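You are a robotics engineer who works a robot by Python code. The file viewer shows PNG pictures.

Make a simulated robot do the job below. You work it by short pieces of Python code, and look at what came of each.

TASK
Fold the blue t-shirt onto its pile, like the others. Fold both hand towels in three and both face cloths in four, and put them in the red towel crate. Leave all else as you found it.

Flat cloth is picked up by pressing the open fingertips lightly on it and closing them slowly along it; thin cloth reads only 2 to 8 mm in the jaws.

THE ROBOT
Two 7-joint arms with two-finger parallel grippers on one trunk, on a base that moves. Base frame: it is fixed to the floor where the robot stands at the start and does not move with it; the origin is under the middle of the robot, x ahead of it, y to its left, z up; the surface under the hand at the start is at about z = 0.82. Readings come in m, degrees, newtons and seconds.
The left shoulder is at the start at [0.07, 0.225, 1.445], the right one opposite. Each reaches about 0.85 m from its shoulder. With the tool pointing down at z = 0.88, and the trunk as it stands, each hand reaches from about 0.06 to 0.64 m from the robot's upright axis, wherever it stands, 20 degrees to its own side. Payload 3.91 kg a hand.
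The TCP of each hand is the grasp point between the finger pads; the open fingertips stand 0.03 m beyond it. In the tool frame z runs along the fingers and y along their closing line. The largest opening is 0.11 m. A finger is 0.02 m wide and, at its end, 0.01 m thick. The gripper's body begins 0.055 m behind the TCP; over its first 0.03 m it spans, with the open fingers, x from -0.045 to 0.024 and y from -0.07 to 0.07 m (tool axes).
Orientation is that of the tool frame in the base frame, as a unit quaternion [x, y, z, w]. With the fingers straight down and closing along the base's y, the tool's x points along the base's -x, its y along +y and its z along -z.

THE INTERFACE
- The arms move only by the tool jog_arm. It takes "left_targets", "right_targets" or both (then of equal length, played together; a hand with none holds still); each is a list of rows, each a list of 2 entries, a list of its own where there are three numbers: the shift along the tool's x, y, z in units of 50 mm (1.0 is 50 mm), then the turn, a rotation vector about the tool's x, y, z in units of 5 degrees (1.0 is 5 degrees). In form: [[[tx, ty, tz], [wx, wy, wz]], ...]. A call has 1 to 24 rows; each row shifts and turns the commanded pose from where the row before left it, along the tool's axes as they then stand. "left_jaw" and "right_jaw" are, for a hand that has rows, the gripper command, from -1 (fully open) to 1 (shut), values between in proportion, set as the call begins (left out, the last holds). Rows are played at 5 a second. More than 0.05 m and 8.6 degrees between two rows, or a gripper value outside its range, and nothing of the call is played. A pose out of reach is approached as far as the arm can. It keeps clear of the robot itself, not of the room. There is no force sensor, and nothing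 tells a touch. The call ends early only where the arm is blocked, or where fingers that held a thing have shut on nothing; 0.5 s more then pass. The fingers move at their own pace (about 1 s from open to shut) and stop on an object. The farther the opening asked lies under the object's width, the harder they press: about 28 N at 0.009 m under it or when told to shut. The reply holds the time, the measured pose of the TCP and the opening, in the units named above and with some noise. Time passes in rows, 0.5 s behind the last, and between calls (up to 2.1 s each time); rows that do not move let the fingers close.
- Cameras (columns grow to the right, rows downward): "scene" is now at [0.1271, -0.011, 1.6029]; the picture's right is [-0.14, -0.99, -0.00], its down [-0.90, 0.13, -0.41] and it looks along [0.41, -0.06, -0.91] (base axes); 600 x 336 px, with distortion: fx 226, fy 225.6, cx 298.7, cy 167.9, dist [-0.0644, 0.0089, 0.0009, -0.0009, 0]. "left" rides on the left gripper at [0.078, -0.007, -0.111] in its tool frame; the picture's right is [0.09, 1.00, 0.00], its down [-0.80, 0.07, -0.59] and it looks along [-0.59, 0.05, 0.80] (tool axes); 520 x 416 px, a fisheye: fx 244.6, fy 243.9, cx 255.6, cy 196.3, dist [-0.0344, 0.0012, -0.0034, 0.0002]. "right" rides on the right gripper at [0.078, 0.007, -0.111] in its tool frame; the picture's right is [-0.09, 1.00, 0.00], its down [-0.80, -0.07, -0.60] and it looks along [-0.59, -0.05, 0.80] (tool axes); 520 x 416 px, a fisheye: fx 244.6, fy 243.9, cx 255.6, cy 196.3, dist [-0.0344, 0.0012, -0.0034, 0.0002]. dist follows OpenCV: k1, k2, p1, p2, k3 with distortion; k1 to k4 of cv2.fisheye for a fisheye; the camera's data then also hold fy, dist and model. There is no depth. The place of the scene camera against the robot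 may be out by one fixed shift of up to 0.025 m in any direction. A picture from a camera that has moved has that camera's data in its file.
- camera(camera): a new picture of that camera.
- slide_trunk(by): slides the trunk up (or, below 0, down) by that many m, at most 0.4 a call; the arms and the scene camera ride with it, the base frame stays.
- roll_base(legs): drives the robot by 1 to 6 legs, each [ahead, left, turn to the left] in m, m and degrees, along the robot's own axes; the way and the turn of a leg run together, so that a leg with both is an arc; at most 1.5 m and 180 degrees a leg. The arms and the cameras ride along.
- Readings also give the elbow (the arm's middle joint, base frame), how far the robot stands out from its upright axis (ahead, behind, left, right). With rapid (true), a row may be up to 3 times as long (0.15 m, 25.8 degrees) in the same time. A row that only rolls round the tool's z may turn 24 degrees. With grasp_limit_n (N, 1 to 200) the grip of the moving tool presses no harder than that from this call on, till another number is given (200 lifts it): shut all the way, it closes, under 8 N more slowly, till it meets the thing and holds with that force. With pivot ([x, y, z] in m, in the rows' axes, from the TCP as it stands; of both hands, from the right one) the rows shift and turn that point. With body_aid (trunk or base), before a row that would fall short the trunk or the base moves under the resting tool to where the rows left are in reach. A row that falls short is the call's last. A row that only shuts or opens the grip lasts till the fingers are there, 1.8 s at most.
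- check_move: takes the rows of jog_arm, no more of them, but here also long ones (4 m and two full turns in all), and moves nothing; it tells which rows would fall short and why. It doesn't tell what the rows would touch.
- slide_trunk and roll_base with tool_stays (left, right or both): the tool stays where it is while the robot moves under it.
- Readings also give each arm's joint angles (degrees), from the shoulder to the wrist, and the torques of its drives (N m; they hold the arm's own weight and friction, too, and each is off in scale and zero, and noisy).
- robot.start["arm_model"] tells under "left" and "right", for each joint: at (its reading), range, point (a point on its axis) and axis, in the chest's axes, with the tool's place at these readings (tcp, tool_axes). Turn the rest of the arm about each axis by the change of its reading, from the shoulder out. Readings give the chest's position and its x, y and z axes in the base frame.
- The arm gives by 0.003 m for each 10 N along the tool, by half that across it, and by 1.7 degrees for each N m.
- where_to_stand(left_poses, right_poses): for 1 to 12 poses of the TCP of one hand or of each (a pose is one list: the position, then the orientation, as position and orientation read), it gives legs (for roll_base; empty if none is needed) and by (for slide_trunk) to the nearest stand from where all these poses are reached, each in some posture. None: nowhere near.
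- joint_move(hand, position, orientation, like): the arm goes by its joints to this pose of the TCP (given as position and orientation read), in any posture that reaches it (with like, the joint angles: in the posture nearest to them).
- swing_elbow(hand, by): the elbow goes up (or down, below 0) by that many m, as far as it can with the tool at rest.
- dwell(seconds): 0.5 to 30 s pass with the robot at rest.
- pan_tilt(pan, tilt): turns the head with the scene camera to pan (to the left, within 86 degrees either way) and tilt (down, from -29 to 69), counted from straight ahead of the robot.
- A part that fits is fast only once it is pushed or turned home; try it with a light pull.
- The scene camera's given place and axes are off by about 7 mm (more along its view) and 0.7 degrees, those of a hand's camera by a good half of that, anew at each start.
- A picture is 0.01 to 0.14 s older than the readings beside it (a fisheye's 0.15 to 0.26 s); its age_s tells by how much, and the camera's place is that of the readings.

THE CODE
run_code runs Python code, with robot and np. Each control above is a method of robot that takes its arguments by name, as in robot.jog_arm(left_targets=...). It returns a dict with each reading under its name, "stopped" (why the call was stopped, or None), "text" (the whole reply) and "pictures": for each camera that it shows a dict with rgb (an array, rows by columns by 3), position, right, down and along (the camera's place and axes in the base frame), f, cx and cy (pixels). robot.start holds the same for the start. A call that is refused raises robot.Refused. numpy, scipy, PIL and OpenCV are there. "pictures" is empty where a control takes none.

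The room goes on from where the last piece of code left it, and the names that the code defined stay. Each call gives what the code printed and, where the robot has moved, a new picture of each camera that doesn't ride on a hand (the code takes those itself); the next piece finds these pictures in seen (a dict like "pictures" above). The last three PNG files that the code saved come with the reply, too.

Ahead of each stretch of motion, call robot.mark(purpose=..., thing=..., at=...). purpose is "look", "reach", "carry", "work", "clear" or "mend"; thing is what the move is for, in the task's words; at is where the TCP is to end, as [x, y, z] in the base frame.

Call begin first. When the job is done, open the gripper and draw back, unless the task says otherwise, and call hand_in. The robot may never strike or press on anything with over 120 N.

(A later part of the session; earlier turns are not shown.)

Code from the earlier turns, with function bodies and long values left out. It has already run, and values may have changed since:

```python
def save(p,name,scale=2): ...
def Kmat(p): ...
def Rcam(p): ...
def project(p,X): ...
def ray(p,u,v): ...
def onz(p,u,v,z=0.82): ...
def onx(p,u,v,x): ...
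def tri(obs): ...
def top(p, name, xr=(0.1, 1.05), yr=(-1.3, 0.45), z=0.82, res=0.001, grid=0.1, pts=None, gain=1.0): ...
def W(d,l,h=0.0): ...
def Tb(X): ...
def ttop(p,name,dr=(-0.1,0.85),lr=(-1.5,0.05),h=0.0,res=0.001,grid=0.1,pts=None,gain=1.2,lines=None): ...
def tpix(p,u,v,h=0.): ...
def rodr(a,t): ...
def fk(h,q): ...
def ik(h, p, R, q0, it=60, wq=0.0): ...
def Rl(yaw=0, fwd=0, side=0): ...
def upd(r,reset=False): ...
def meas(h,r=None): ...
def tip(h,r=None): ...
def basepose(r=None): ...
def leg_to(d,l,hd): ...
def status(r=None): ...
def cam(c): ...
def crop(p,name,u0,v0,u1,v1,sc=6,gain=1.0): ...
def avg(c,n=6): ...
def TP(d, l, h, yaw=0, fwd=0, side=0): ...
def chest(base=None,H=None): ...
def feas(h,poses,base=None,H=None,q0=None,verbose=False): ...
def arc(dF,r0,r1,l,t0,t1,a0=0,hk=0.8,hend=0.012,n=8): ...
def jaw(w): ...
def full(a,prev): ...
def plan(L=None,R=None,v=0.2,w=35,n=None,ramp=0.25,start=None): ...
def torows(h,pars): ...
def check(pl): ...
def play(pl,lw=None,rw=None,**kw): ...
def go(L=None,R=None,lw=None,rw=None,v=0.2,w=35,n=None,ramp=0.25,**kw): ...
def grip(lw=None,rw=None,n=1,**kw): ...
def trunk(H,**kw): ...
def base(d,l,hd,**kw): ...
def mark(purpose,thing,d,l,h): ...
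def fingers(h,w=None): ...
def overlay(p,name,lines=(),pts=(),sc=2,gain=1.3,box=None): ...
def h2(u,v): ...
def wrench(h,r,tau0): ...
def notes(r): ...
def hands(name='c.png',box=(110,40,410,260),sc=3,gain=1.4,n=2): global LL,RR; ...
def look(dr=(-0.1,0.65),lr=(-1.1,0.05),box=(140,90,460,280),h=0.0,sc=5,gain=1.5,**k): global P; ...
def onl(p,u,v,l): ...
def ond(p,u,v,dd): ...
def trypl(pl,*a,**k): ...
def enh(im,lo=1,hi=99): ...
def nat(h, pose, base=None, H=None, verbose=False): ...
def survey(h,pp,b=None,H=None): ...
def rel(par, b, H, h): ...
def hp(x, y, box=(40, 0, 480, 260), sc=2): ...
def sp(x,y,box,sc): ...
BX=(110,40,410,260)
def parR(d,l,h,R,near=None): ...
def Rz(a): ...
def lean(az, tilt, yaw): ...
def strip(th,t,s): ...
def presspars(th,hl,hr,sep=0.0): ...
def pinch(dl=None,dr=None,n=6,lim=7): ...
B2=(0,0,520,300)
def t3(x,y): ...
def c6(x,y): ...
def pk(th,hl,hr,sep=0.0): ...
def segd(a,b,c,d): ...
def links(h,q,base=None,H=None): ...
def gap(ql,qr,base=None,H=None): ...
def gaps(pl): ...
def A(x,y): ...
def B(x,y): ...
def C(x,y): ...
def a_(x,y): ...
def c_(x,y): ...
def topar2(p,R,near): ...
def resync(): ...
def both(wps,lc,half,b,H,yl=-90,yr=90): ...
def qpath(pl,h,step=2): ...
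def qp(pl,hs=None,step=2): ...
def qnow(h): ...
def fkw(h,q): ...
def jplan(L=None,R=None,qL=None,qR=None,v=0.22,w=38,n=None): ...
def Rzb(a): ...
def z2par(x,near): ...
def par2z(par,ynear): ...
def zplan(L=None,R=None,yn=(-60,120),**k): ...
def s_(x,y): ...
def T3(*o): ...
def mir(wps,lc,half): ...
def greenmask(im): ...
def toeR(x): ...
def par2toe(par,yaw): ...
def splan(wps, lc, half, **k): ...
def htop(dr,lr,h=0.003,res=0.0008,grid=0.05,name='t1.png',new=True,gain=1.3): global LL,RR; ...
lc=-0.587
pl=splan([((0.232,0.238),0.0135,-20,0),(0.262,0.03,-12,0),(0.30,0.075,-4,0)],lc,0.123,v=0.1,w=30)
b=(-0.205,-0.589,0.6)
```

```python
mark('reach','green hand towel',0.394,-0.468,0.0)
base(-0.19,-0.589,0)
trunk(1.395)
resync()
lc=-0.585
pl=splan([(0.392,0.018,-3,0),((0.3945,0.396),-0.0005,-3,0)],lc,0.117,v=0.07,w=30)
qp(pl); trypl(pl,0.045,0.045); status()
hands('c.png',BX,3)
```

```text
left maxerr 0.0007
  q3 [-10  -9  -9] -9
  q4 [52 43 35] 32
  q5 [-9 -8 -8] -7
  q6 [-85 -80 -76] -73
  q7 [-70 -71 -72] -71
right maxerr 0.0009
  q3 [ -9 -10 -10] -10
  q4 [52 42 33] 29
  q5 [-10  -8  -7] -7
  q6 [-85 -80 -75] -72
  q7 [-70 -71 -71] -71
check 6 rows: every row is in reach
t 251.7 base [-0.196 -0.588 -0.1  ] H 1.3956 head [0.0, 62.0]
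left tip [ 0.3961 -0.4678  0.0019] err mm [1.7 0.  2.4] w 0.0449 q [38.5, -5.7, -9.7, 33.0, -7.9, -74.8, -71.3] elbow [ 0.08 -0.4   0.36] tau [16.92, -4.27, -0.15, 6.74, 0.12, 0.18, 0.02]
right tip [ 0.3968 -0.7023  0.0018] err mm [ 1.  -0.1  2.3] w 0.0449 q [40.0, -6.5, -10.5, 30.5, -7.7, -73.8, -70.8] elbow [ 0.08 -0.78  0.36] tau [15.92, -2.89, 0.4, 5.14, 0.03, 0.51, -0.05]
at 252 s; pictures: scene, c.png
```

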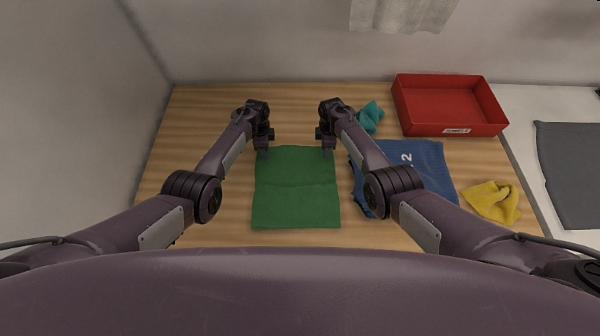

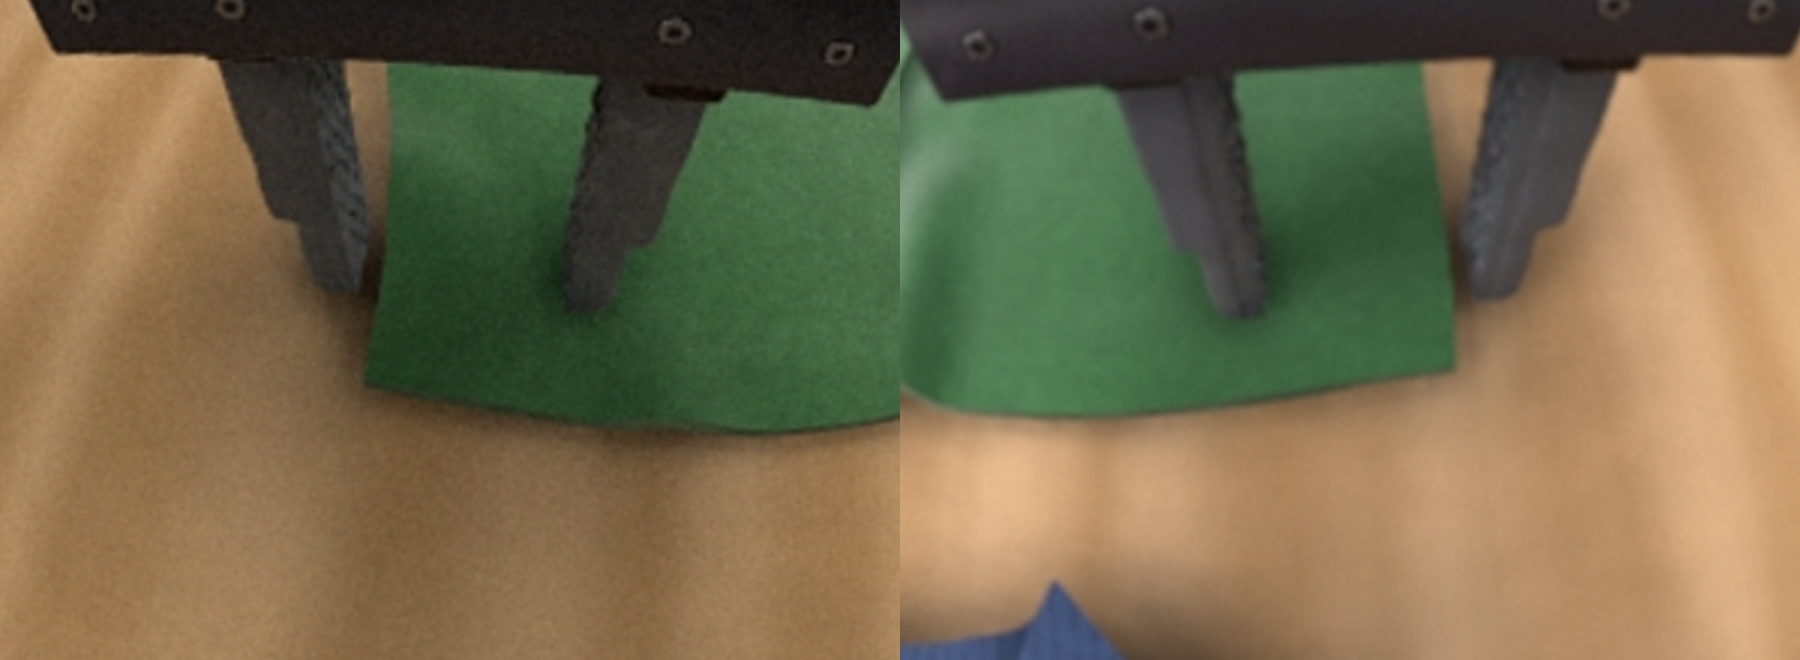

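View /workdir/runs/start0/c.png

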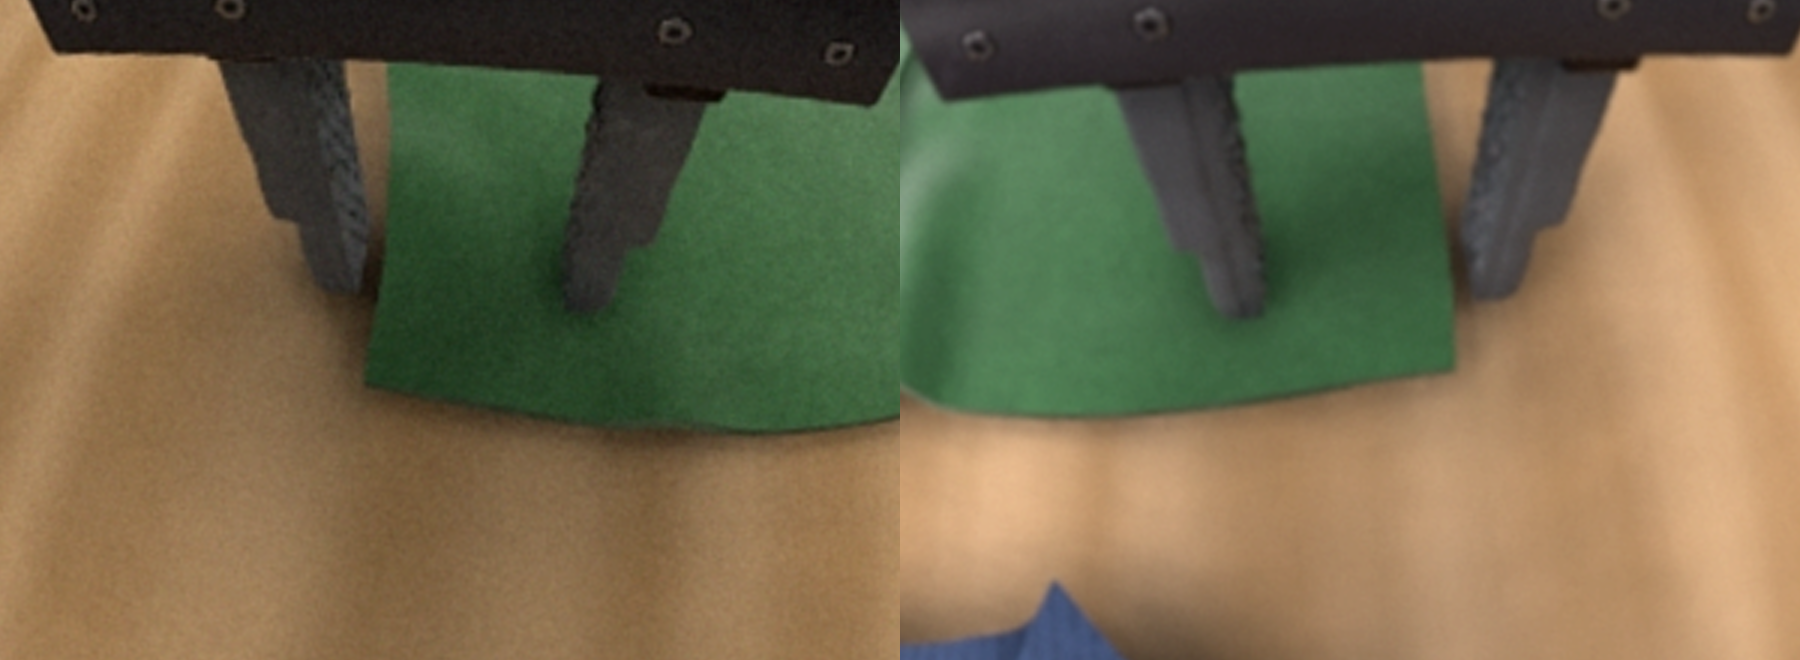

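```python
pinch((-0.016,0,0.0008),(-0.014,0,0.0008))
status()
hands('c.png',BX,3)
```

```text
t 256.8 base [-0.195 -0.588 -0.1  ] H 1.3954 head [0.0, 62.0]
left tip [ 0.3817 -0.468   0.0036] err mm [2.9 0.2 3.3] w 0.0076 q [32.0, -4.7, -9.7, 43.6, -9.3, -77.8, -70.2] elbow [ 0.05 -0.39  0.33] tau [12.76, -3.05, -0.04, 5.85, 0.05, -0.5, 0.06]
right tip [ 0.385  -0.7019  0.0031] err mm [2.9 0.2 2.8] w 0.0105 q [34.4, -5.7, -10.9, 39.8, -8.7, -76.8, -69.4] elbow [ 0.06 -0.78  0.34] tau [12.9, -0.99, 0.0, 4.87, -0.06, -0.43, -0.01]
at 257 s; pictures: scene, c.png
```

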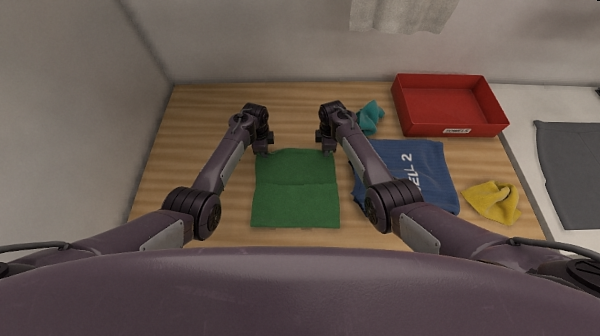

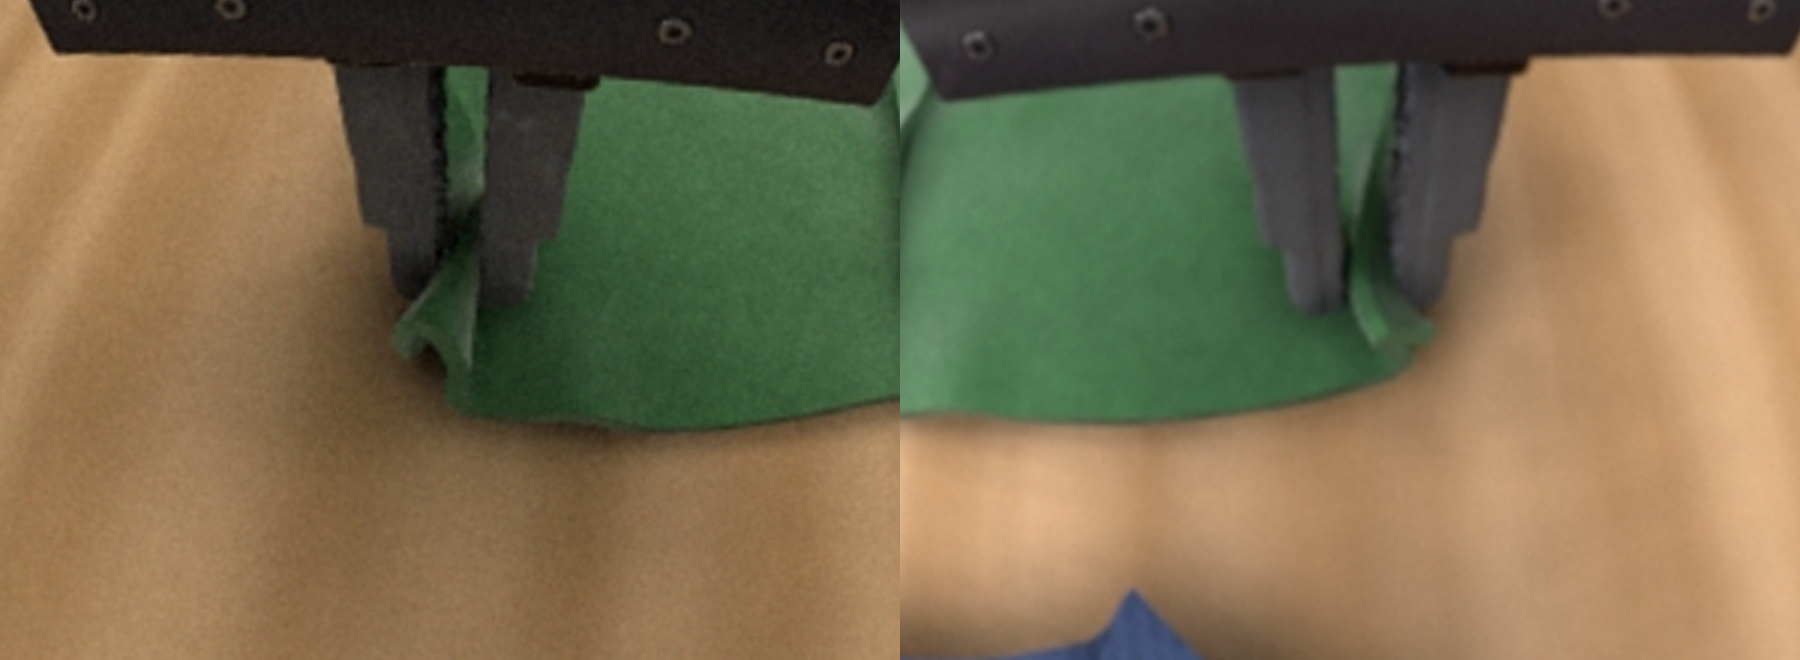

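```python
mark('work','green hand towel',0.152,-0.468,0.018)
pl=splan([(0.372,0.012,-2,0),(0.335,0.05,2,0),(0.268,0.092,13,0),(0.21,0.058,25,(2,2)),(0.155,0.019,34,(3,3),0.117,-0.587)],lc,0.117,v=0.13,w=30)
qp(pl)
grip(0,0,grasp_limit_n=30)
trypl(pl); status()
look((-0.05,0.5),(-0.85,-0.3),(210,110,400,270),0.008,6)
hands('c.png',B2,2)
```

```text
left maxerr 0.0015
  q3 [-10 -11 -13 -17 -24 -36 -46 -48] -48
  q4 [ 43  61  81  98 108 111 110 108] 108
  q5 [ -9 -10 -10  -9  -5   9  26  30] 30
  q6 [-78 -84 -89 -88 -78 -63 -50 -46] -45
  q7 [-70 -69 -67 -64 -58 -56 -59 -61] -60
right maxerr 0.0015
  q3 [-11 -12 -14 -18 -25 -38 -48 -50] -50
  q4 [ 41  60  80  98 108 111 110 108] 108
  q5 [ -9 -10 -10  -9  -5  10  26  30] 30
  q6 [-77 -84 -89 -88 -78 -63 -51 -46] -46
  q7 [-69 -68 -66 -63 -57 -54 -58 -59] -59
check 15 rows: every row is in reach
t 261.9 base [-0.195 -0.588 -0.1  ] H 1.3949 head [0.0, 62.0]
left tip [ 0.156  -0.4701  0.0179] err mm [ 1.1 -0.1 -1. ] w 0.0043 q [-15.7, 34.4, -51.8, 108.3, 30.4, -46.7, -57.4] elbow [-0.18 -0.21  0.32] tau [3.35, 0.43, 1.44, 9.07, 0.58, 0.45, 0.0]
right tip [ 0.155  -0.7042  0.019 ] err mm [ 0.1 -0.1  0.1] w 0.0043 q [-12.5, 36.0, -55.9, 108.3, 31.6, -48.0, -55.0] elbow [-0.17 -0.98  0.33] tau [2.54, 1.58, 1.79, 6.76, 0.51, 0.42, -0.05]
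at 262 s; pictures: scene, t0.png, s.png
```

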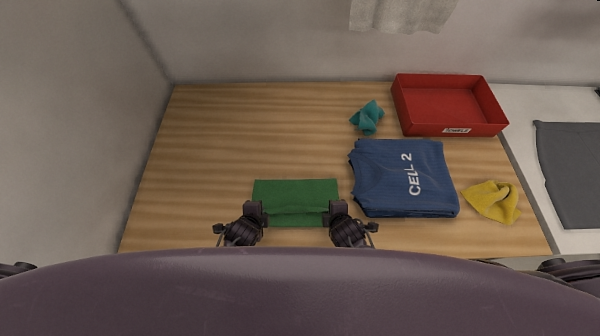

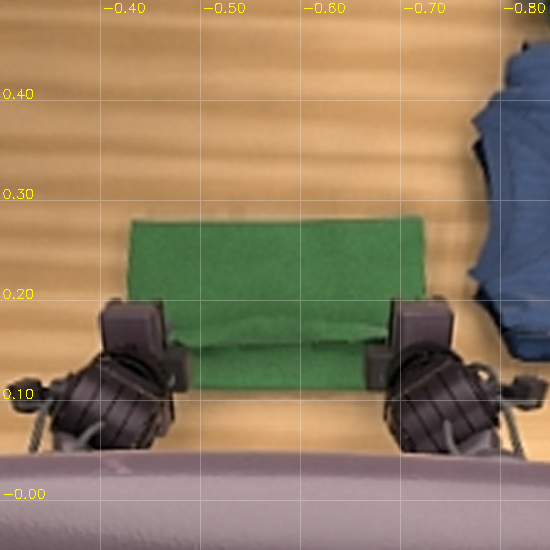

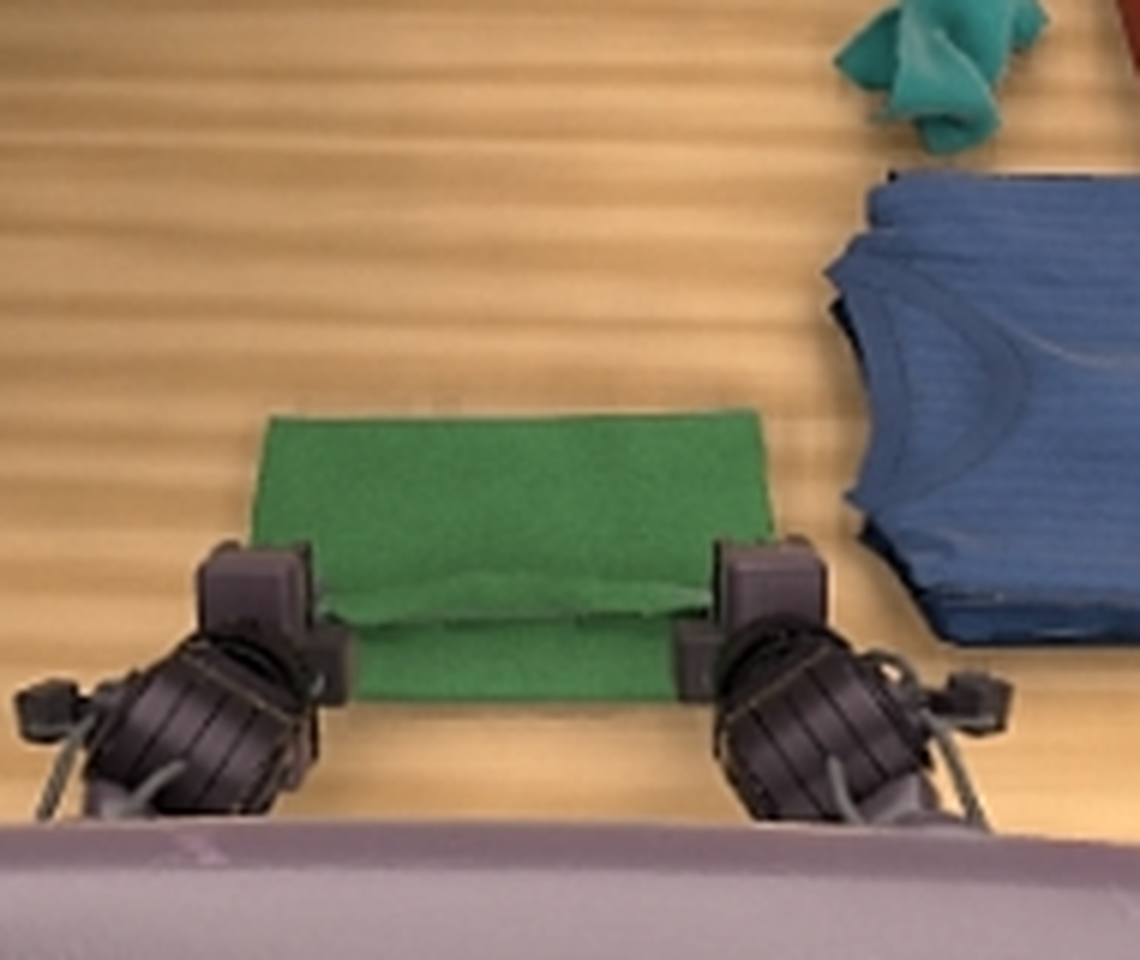

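View /workdir/runs/start0/c.png

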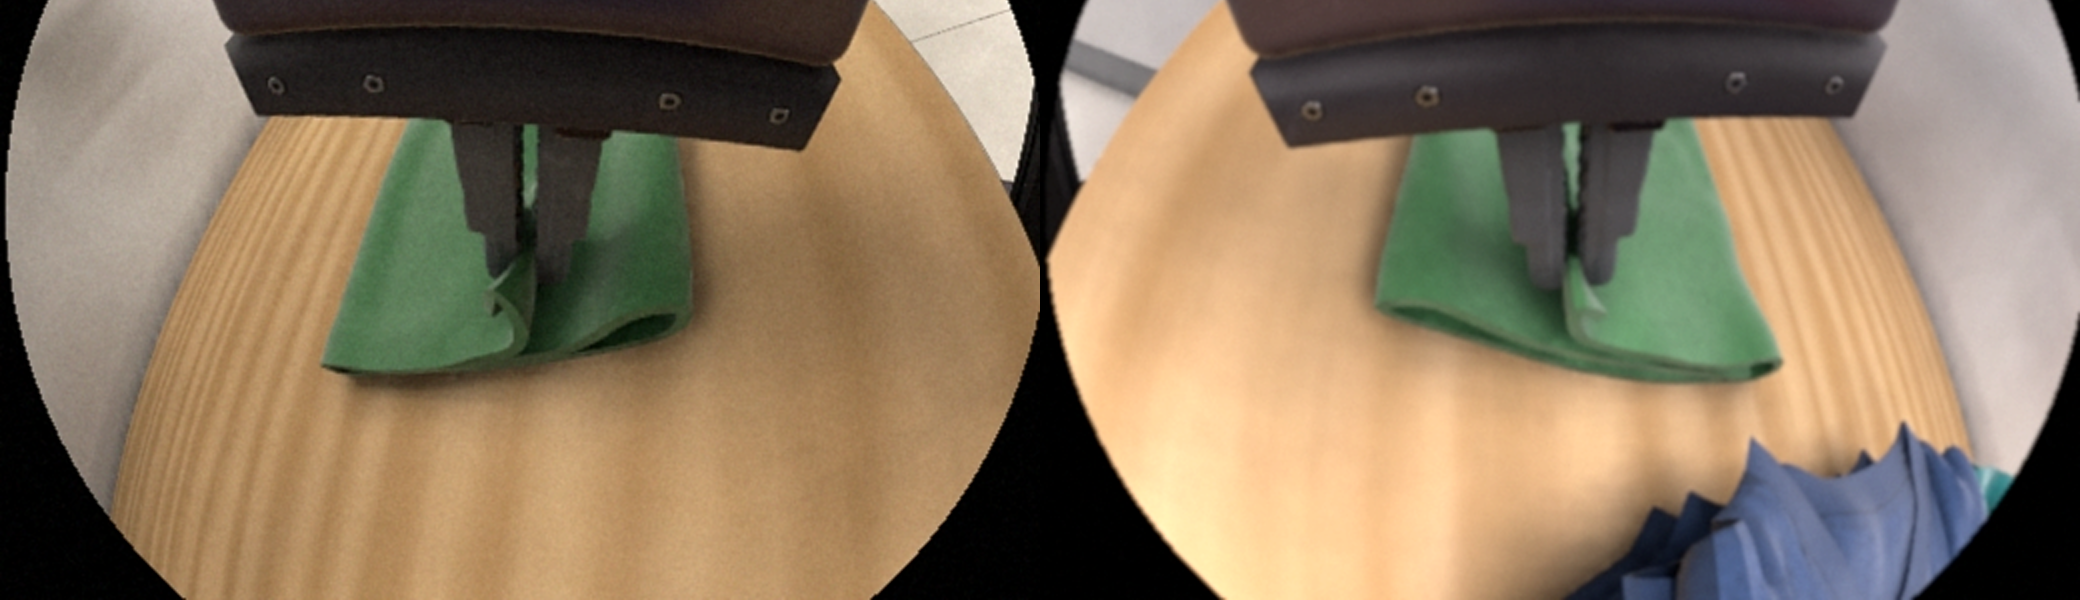

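```python
for n,xy,hh in (('Lhinge',(322,365),0.008),('Rhinge',(1782,361),0.008),('Lfold',(691,316),0.008),('Rfold',(1377,303),0.008),('Lbend',(524,335),0.015),('Rbend',(1568,325),0.015)):
    print(n,np.round(tpix(*hp(*xy,B2,2),hh),4))
hands('c.png',(150,90,380,200),4,gain=1.6)
```

```text
Lhinge [ 0.2808 -0.4514  0.008 ]
Rhinge [ 0.2945 -0.7203  0.008 ]
Lfold [ 0.106  -0.4454  0.008 ]
Rfold [ 0.0968 -0.7267  0.008 ]
Lbend [ 0.1567 -0.4473  0.015 ]
Rbend [ 0.1564 -0.7233  0.015 ]
at 262 s; pictures: c.png
```

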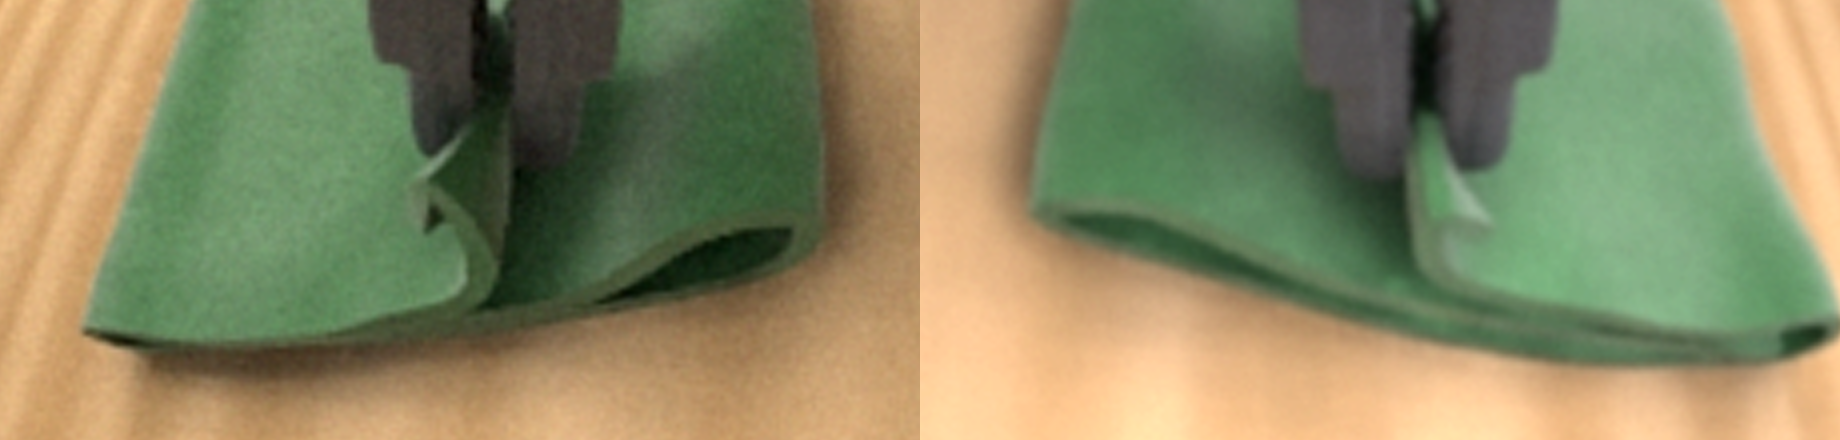

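```python
lc=-0.587
pl=splan([((0.139,0.137),0.024,36,3)],lc,0.117,v=0.06,w=30)
trypl(pl)
mark('clear','green hand towel',0.09,-0.47,0.06)
pl=splan([((0.138,0.136),0.027,36,3)],lc,0.117,n=3)
play(pl,0.024,0.024)
pl=splan([(0.112,0.031,32,3),(0.092,0.045,22,2),(0.095,0.065,8,0)],lc,0.117,v=0.09,w=30)
qp(pl); trypl(pl); status()
look((-0.05,0.5),(-0.85,-0.3),(210,110,400,270),0.01,6)
hands('c.png',B2,2)
```

```text
check 3 rows: every row is in reach
left maxerr 0.0021
  q3 [-55 -53 -40 -33] -33
  q4 [111 117 121 121] 120
  q5 [38 35 20 16] 15
  q6 [-45 -54 -71 -82] -82
  q7 [-61 -60 -62 -67] -66
right maxerr 0.0025
  q3 [-59 -57 -40 -33] -33
  q4 [111 117 121 120] 120
  q5 [39 34 18 13] 13
  q6 [-46 -55 -71 -82] -82
  q7 [-58 -57 -58 -64] -64
check 7 rows: every row is in reach
t 266.8 base [-0.195 -0.588 -0.1  ] H 1.3949 head [0.0, 62.0]
left tip [ 0.0957 -0.4696  0.0635] err mm [ 0.7  0.5 -1.5] w 0.0243 q [-25.8, 21.3, -30.7, 121.0, 8.1, -81.4, -61.2] elbow [-0.23 -0.26  0.31] tau [2.02, -0.05, 0.44, 9.19, 0.25, 0.19, 0.1]
right tip [ 0.0957 -0.7054  0.0647] err mm [ 0.7 -1.3 -0.3] w 0.0243 q [-24.4, 22.3, -31.8, 120.9, 5.7, -82.2, -57.9] elbow [-0.23 -0.92  0.31] tau [1.63, 0.94, 0.24, 7.58, 0.2, 0.17, 0.02]
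at 267 s; pictures: scene, t0.png, s.png
```

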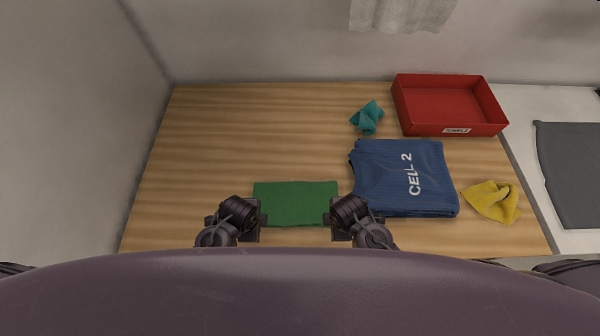

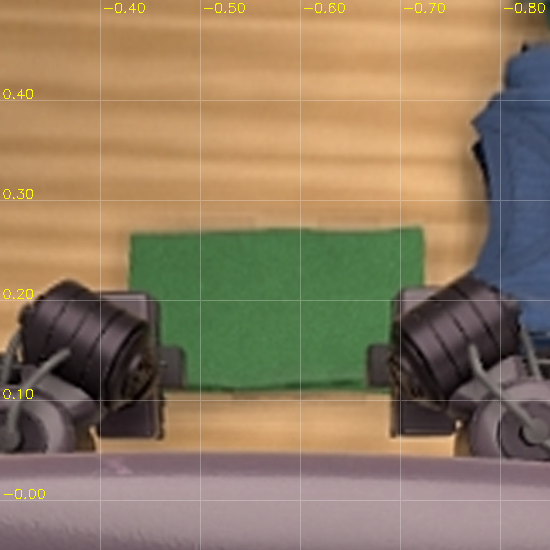

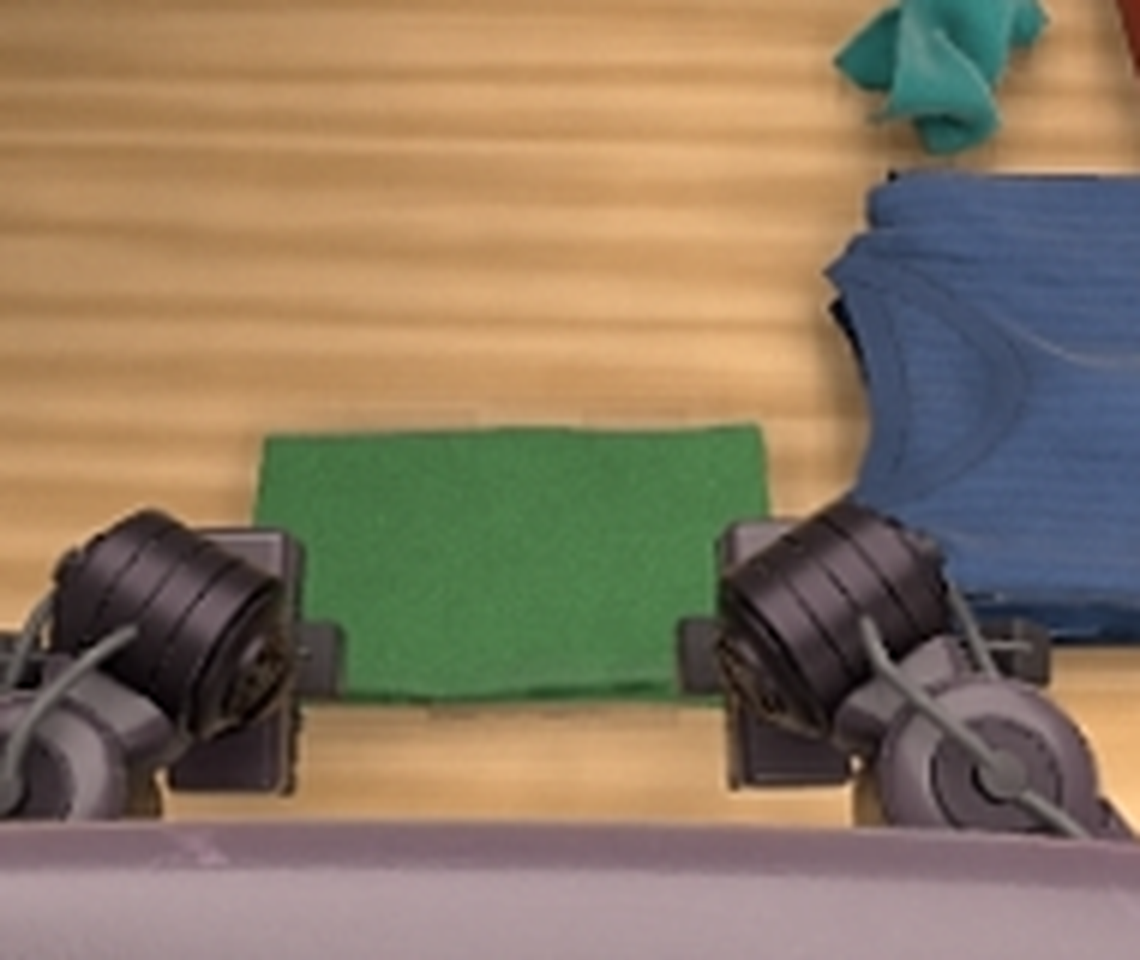

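View /workdir/runs/start0/c.png

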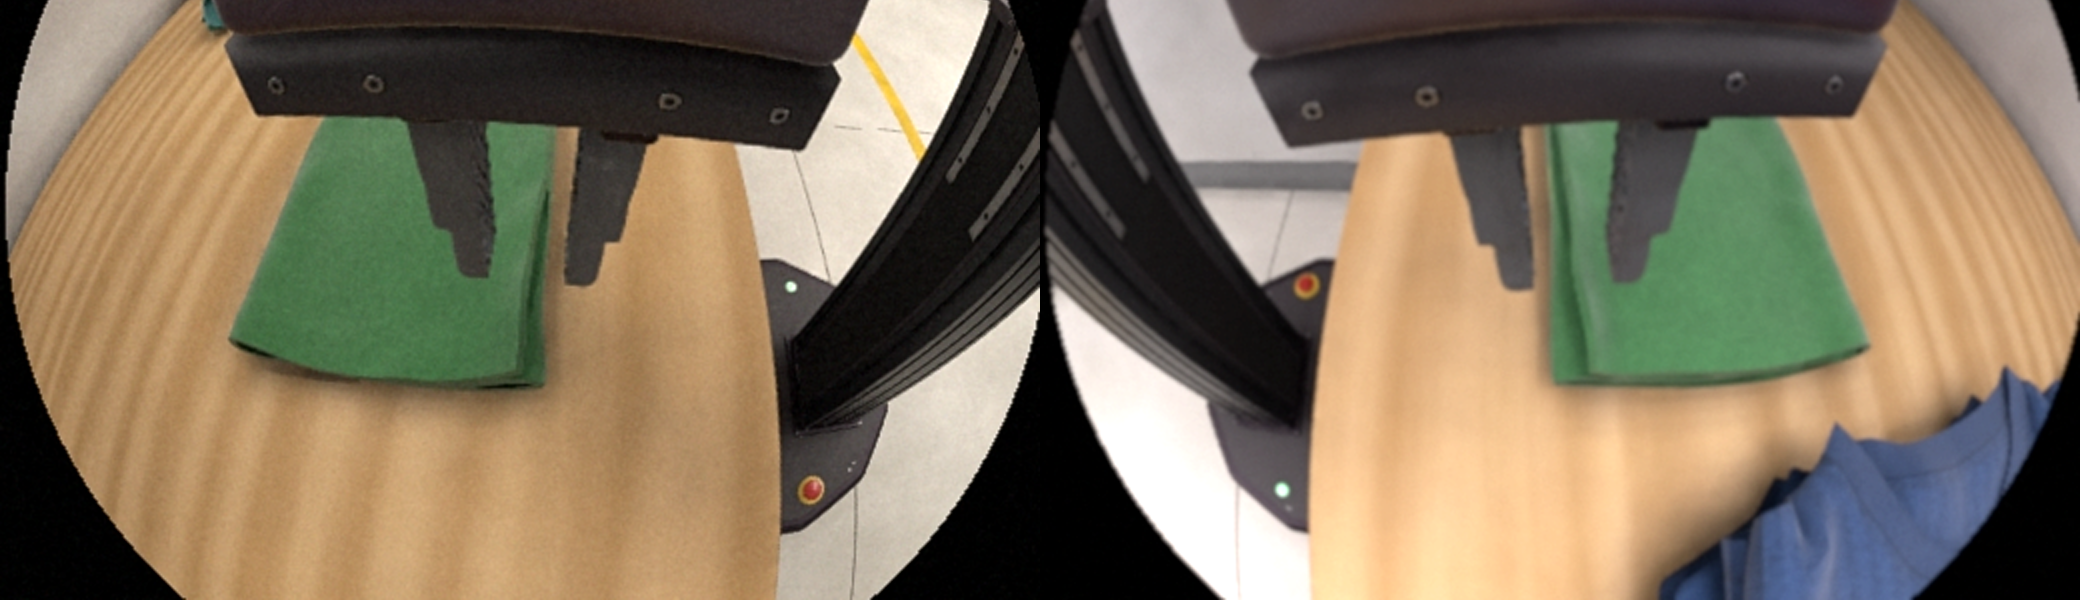

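```python
print('col front-left',T3(hp(805,430,B2,2),hp(1308,340,B2,2)),'col front-right',T3(hp(795,345,B2,2),hp(1298,423,B2,2)), basepose())
for n,xy,hh in (('Lfold',(545,385),0.007),('Rfold',(1555,383),0.007),('Lhem',(518,372),0.016),('Rhem',(1590,372),0.016),('Lhinge',(230,340),0.01),('Rhinge',(1870,347),0.01)):
    print(n,np.round(tpix(*hp(*xy,B2,2),hh),4))
for b,H in (((-0.12,-1.13,-6),1.25),((-0.085,-1.11,-7),1.28),((-0.085,-1.11,-7),1.25)):
    both([(0.42,0.27,45),(0.69,0.26,55),(0.69,0.14,45),(0.64,0.07,30),(0.595,0.02,18),(0.58,0.13,20)],-1.22,0.09,b,H)
```

```text
col front-left (array([-0.2468, -0.5097, -0.5479]), [[2.0, -0.4], [1.9, 0.5]]) col front-right (array([-0.2453, -0.6574, -0.5436]), [[1.4, -0.3], [1.5, 0.3]]) (np.float64(-0.19542679329377147), np.float64(-0.5876166934855692), np.float64(-0.09999999999999964))
Lfold [ 0.0949 -0.4463  0.007 ]
Rfold [ 0.0969 -0.7286  0.007 ]
Lhem [ 0.1049 -0.4488  0.016 ]
Rhem [ 0.1102 -0.7271  0.016 ]
Lhinge [ 0.2627 -0.4493  0.01  ]
Rhinge [ 0.2675 -0.731   0.01  ]
(-0.12, -1.13, -6) 1.25 left err [0. 0. 0. 0. 0. 0.] q1 [29. 59. 56. 52. 52. 49.] q3 [-29. -38. -36. -28. -23. -14.] q4 [120.  63.  48.  44.  38.  60.] q5 [-28.  -8.  -8. -14. -24. -31.] q6 [-108.  -65.  -58.  -66.  -71.  -90.] q7 [-29. -41. -44. -45. -40. -38.] elb [[0.13, -0.92, 0.18], [0.23, -0.92, 0.29], [0.23, -0.95, 0.28], [0.21, -0.96, 0.26], [0.21, -0.97, 0.26], [0.2, -0.97, 0.25]]
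(-0.12, -1.13, -6) 1.25 right err [0. 0. 0. 0. 0. 0.] q1 [18. 57. 58. 57. 54. 52.] q3 [ -7. -26. -26. -24. -15.  -7.] q4 [124.  59.  42.  37.  34.  54.] q5 [-28. -19. -17. -27. -21. -40.] q6 [-99. -56. -50. -58. -68. -85.] q7 [-63. -51. -55. -50. -62. -48.] elb [[0.04, -1.34, 0.15], [0.18, -1.41, 0.28], [0.18, -1.39, 0.29], [0.18, -1.38, 0.28], [0.18, -1.36, 0.27], [0.17, -1.37, 0.26]]
(-0.085, -1.11, -7) 1.28 left err [0. 0. 0. 0. 0. 0.] q1 [25. 53. 50. 45. 44. 41.] q3 [-36. -43. -41. -32. -26. -17.] q4 [123.  72.  57.  53.  48.  68.] q5 [-31.  -5.  -5. -14. -25. -30.] q6 [-109.  -68.  -61.  -68.  -72.  -91.] q7 [-19. -37. -40. -41. -35. -35.] elb [[0.15, -0.89, 0.2], [0.26, -0.89, 0.29], [0.25, -0.91, 0.28], [0.23, -0.93, 0.26], [0.23, -0.94, 0.26], [0.21, -0.95, 0.25]]
(-0.085, -1.11, -7) 1.28 right err [0. 0. 0. 0. 0. 0.] q1 [ 9. 49. 49. 47. 45. 43.] q3 [ -4. -25. -27. -23. -16.  -5.] q4 [130.  70.  54.  49.  45.  64.] q5 [-29. -20. -18. -27. -26. -44.] q6 [-95. -56. -51. -60. -69. -86.] q7 [-66. -50. -53. -51. -58. -47.] elb [[0.02, -1.32, 0.17], [0.18, -1.41, 0.28], [0.19, -1.39, 0.28], [0.18, -1.38, 0.27], [0.18, -1.36, 0.26], [0.17, -1.35, 0.26]]
(-0.085, -1.11, -7) 1.25 left err [0. 0. 0. 0. 0. 0.] q1 [27. 57. 51. 47. 44. 42.] q3 [-34. -43. -39. -31. -23. -15.] q4 [123.  72.  60.  56.  52.  70.] q5 [-30. -15.  -8. -23. -27. -30.] q6 [-113.  -70.  -65.  -71.  -77.  -95.] q7 [-24. -29. -39. -33. -35. -37.] elb [[0.16, -0.91, 0.17], [0.27, -0.89, 0.28], [0.25, -0.91, 0.25], [0.24, -0.93, 0.24], [0.23, -0.94, 0.23], [0.22, -0.96, 0.22]]
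(-0.085, -1.11, -7) 1.25 right err [0. 0. 0. 0. 0. 0.] q1 [13. 51. 50. 49. 45. 44.] q3 [ -5. -23. -25. -22. -13.  -2.] q4 [131.  70.  57.  52.  50.  67.] q5 [-25. -23. -21. -34. -29. -43.] q6 [-101.  -60.  -55.  -63.  -74.  -92.] q7 [-71. -50. -53. -45. -57. -50.] elb [[0.05, -1.31, 0.15], [0.19, -1.41, 0.26], [0.19, -1.39, 0.25], [0.19, -1.39, 0.25], [0.18, -1.36, 0.23], [0.18, -1.34, 0.23]]
at 267 s; pictures: none, as the robot has not moved
```

```python
mark('reach','green hand towel',0.117,-0.497,0.003)
pl=splan([(0.113,0.03,7,0),((0.1165,0.118),0.003,7,0)],lc,0.09,v=0.06,w=30)
qp(pl); trypl(pl,0.055,0.055); status()
hands('c.png',BX,3)
```

```text
left maxerr 0.0002
  q3 [-32 -35 -35 -35] -34
  q4 [120 115 110 106] 105
  q5 [8 9 8 8] 7
  q6 [-82 -82 -80 -77] -76
  q7 [-60 -59 -59 -60] -59
right maxerr 0.0002
  q3 [-32 -35 -35 -35] -34
  q4 [120 115 110 106] 104
  q5 [6 6 6 5] 5
  q6 [-82 -82 -80 -77] -76
  q7 [-58 -57 -57 -57] -57
check 8 rows: every row is in reach
t 268.9 base [-0.196 -0.588 -0.1  ] H 1.3951 head [0.0, 62.0]
left tip [ 0.1178 -0.497   0.0047] err mm [1.2 0.1 1.7] w 0.0552 q [-17.7, 16.4, -34.7, 105.7, 7.1, -76.0, -58.9] elbow [-0.2  -0.29  0.29] tau [3.29, -1.2, 0.14, 7.74, 0.18, 0.21, 0.06]
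right tip [ 0.1189 -0.6778  0.0051] err mm [ 0.8 -0.7  2.1] w 0.0554 q [-16.5, 17.0, -35.6, 105.3, 4.7, -76.5, -56.0] elbow [-0.19 -0.89  0.29] tau [2.16, -0.32, 0.1, 6.21, 0.06, 0.19, -0.01]
at 269 s; pictures: scene, c.png
```

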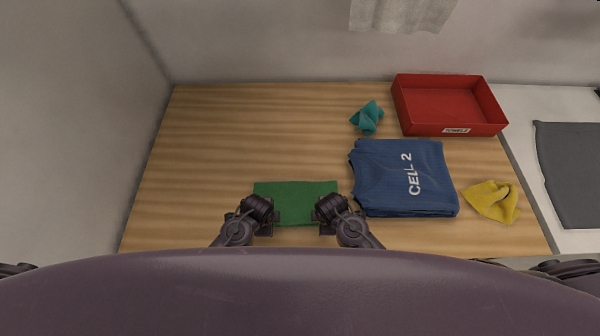

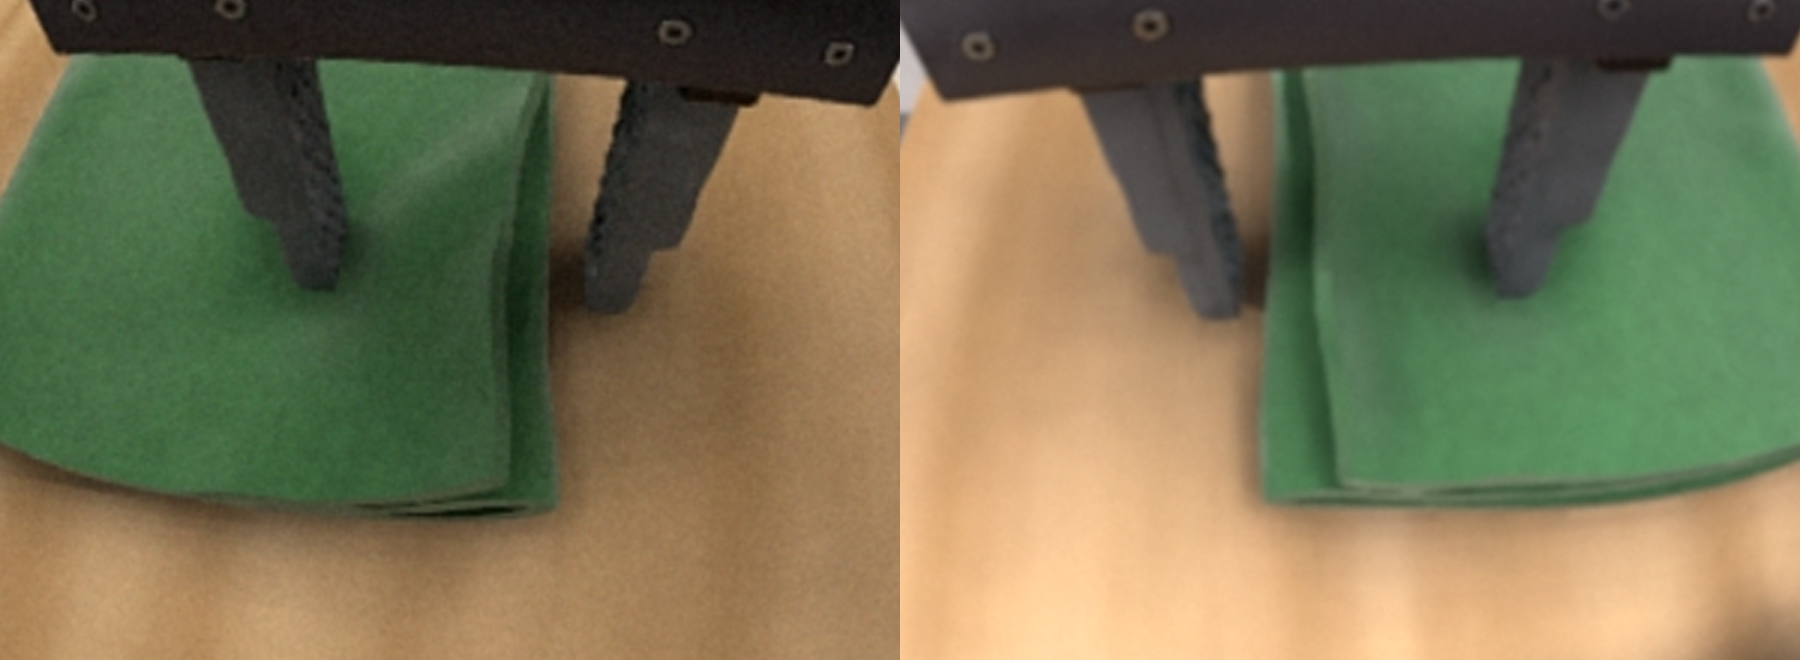

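```python
pinch((0.015,0,0.002),(0.015,0,0.002))
status()
hands('c.png',BX,3)
```

```text
t 274.2 base [-0.195 -0.588 -0.1  ] H 1.3949 head [0.0, 62.0]
left tip [ 0.1317 -0.4976  0.0069] err mm [ 0.1 -0.6  1.9] w 0.0161 q [-16.3, 14.5, -33.0, 104.4, 5.6, -77.0, -59.5] elbow [-0.19 -0.3   0.29] tau [3.87, -1.43, 1.03, 6.98, 0.23, 0.28, 0.01]
right tip [ 0.133  -0.6776  0.0075] err mm [-0.2 -0.6  2.5] w 0.0166 q [-15.3, 15.1, -33.7, 104.2, 3.2, -77.2, -56.7] elbow [-0.19 -0.88  0.29] tau [3.72, -0.64, 1.28, 5.19, 0.17, 0.15, -0.1]
at 274 s; pictures: scene, c.png
```

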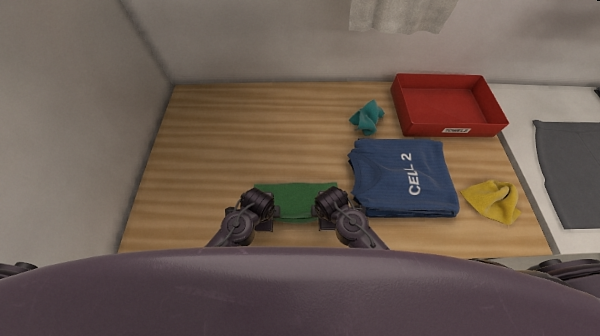

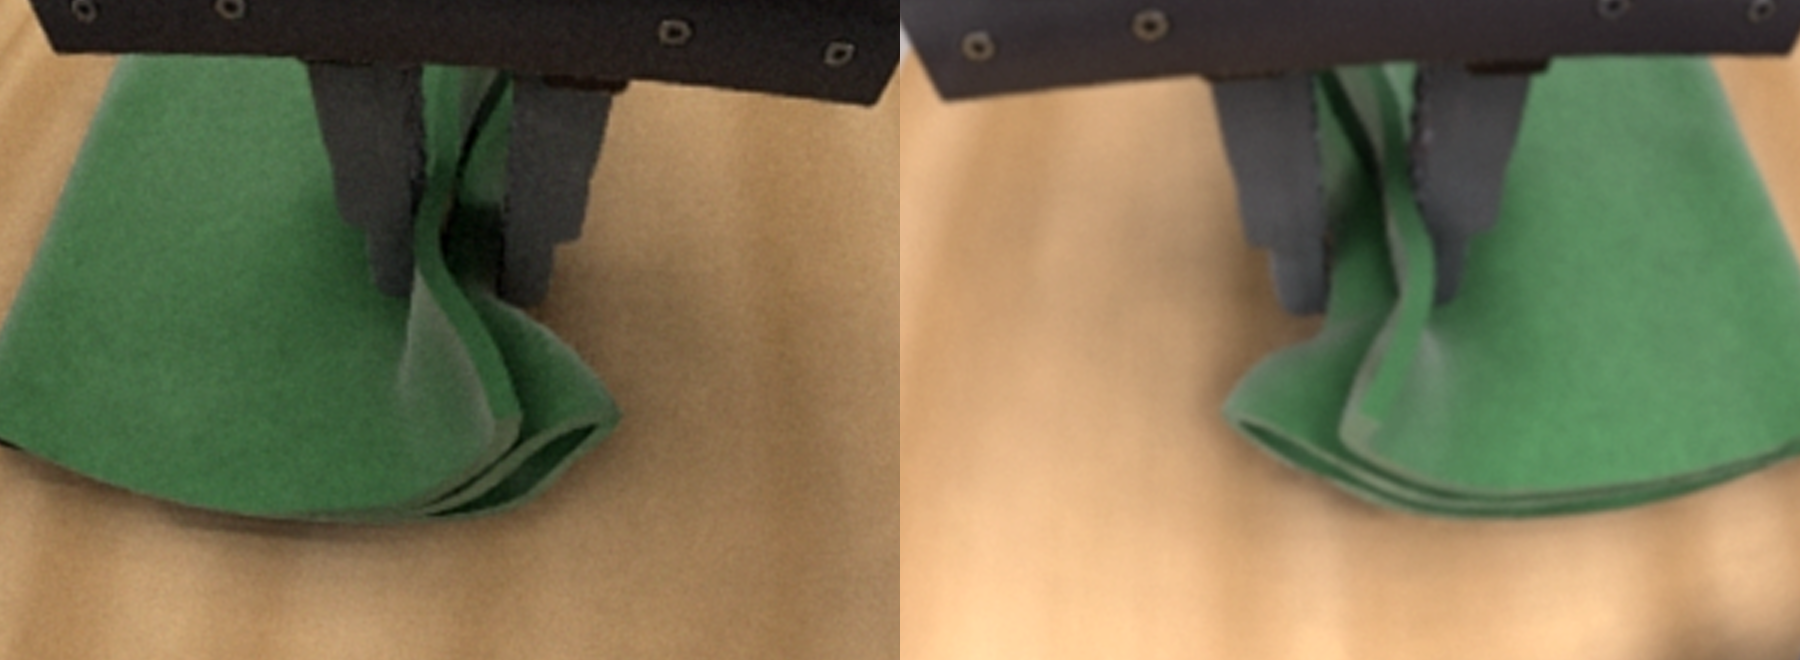

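```python
mark('carry','green hand towel',0.595,-1.13,0.02)
grip(0,0,grasp_limit_n=30)
pl=splan([(0.155,0.06,12,0),(0.24,0.16,26,2),(0.36,0.255,42,3)],lc,0.09,v=0.16,w=30)
qp(pl); trypl(pl); status()
hands('c.png',(0,0,520,416),2)
```

```text
left maxerr 0.0003
  q3 [-33 -35 -36 -35 -34 -32 -32] -31
  q4 [105 111 117 119 120 118 115] 114
  q5 [6 7 8 8 7 7 6] 5
  q6 [-77 -81 -83 -82 -82 -80 -78] -77
  q7 [-60 -58 -57 -58 -59 -60 -60] -60
right maxerr 0.0003
  q3 [-33 -35 -36 -35 -34 -33 -32] -31
  q4 [104 111 116 119 119 118 115] 114
  q5 [3 4 5 5 4 4 3] 3
  q6 [-78 -81 -83 -83 -82 -80 -78] -77
  q7 [-57 -56 -55 -55 -56 -57 -58] -57
check 14 rows: every row is in reach
t 279.6 base [-0.195 -0.588 -0.1  ] H 1.3949 head [0.0, 62.0]
left tip [ 0.3605 -0.4972  0.2545] err mm [ 0.6 -0.2 -0.4] w 0.009 q [9.7, 18.1, -31.5, 115.8, 3.8, -77.8, -58.0] elbow [-0.06 -0.28  0.29] tau [11.36, -1.47, 4.23, 9.26, 0.59, 0.55, 0.03]
right tip [ 0.3594 -0.678   0.2554] err mm [-0.5 -1.   0.5] w 0.01 q [10.4, 18.4, -31.9, 115.8, 1.3, -78.0, -55.4] elbow [-0.06 -0.9   0.3 ] tau [10.3, 0.48, 3.68, 6.85, 0.56, 0.49, -0.1]
at 280 s; pictures: scene
```

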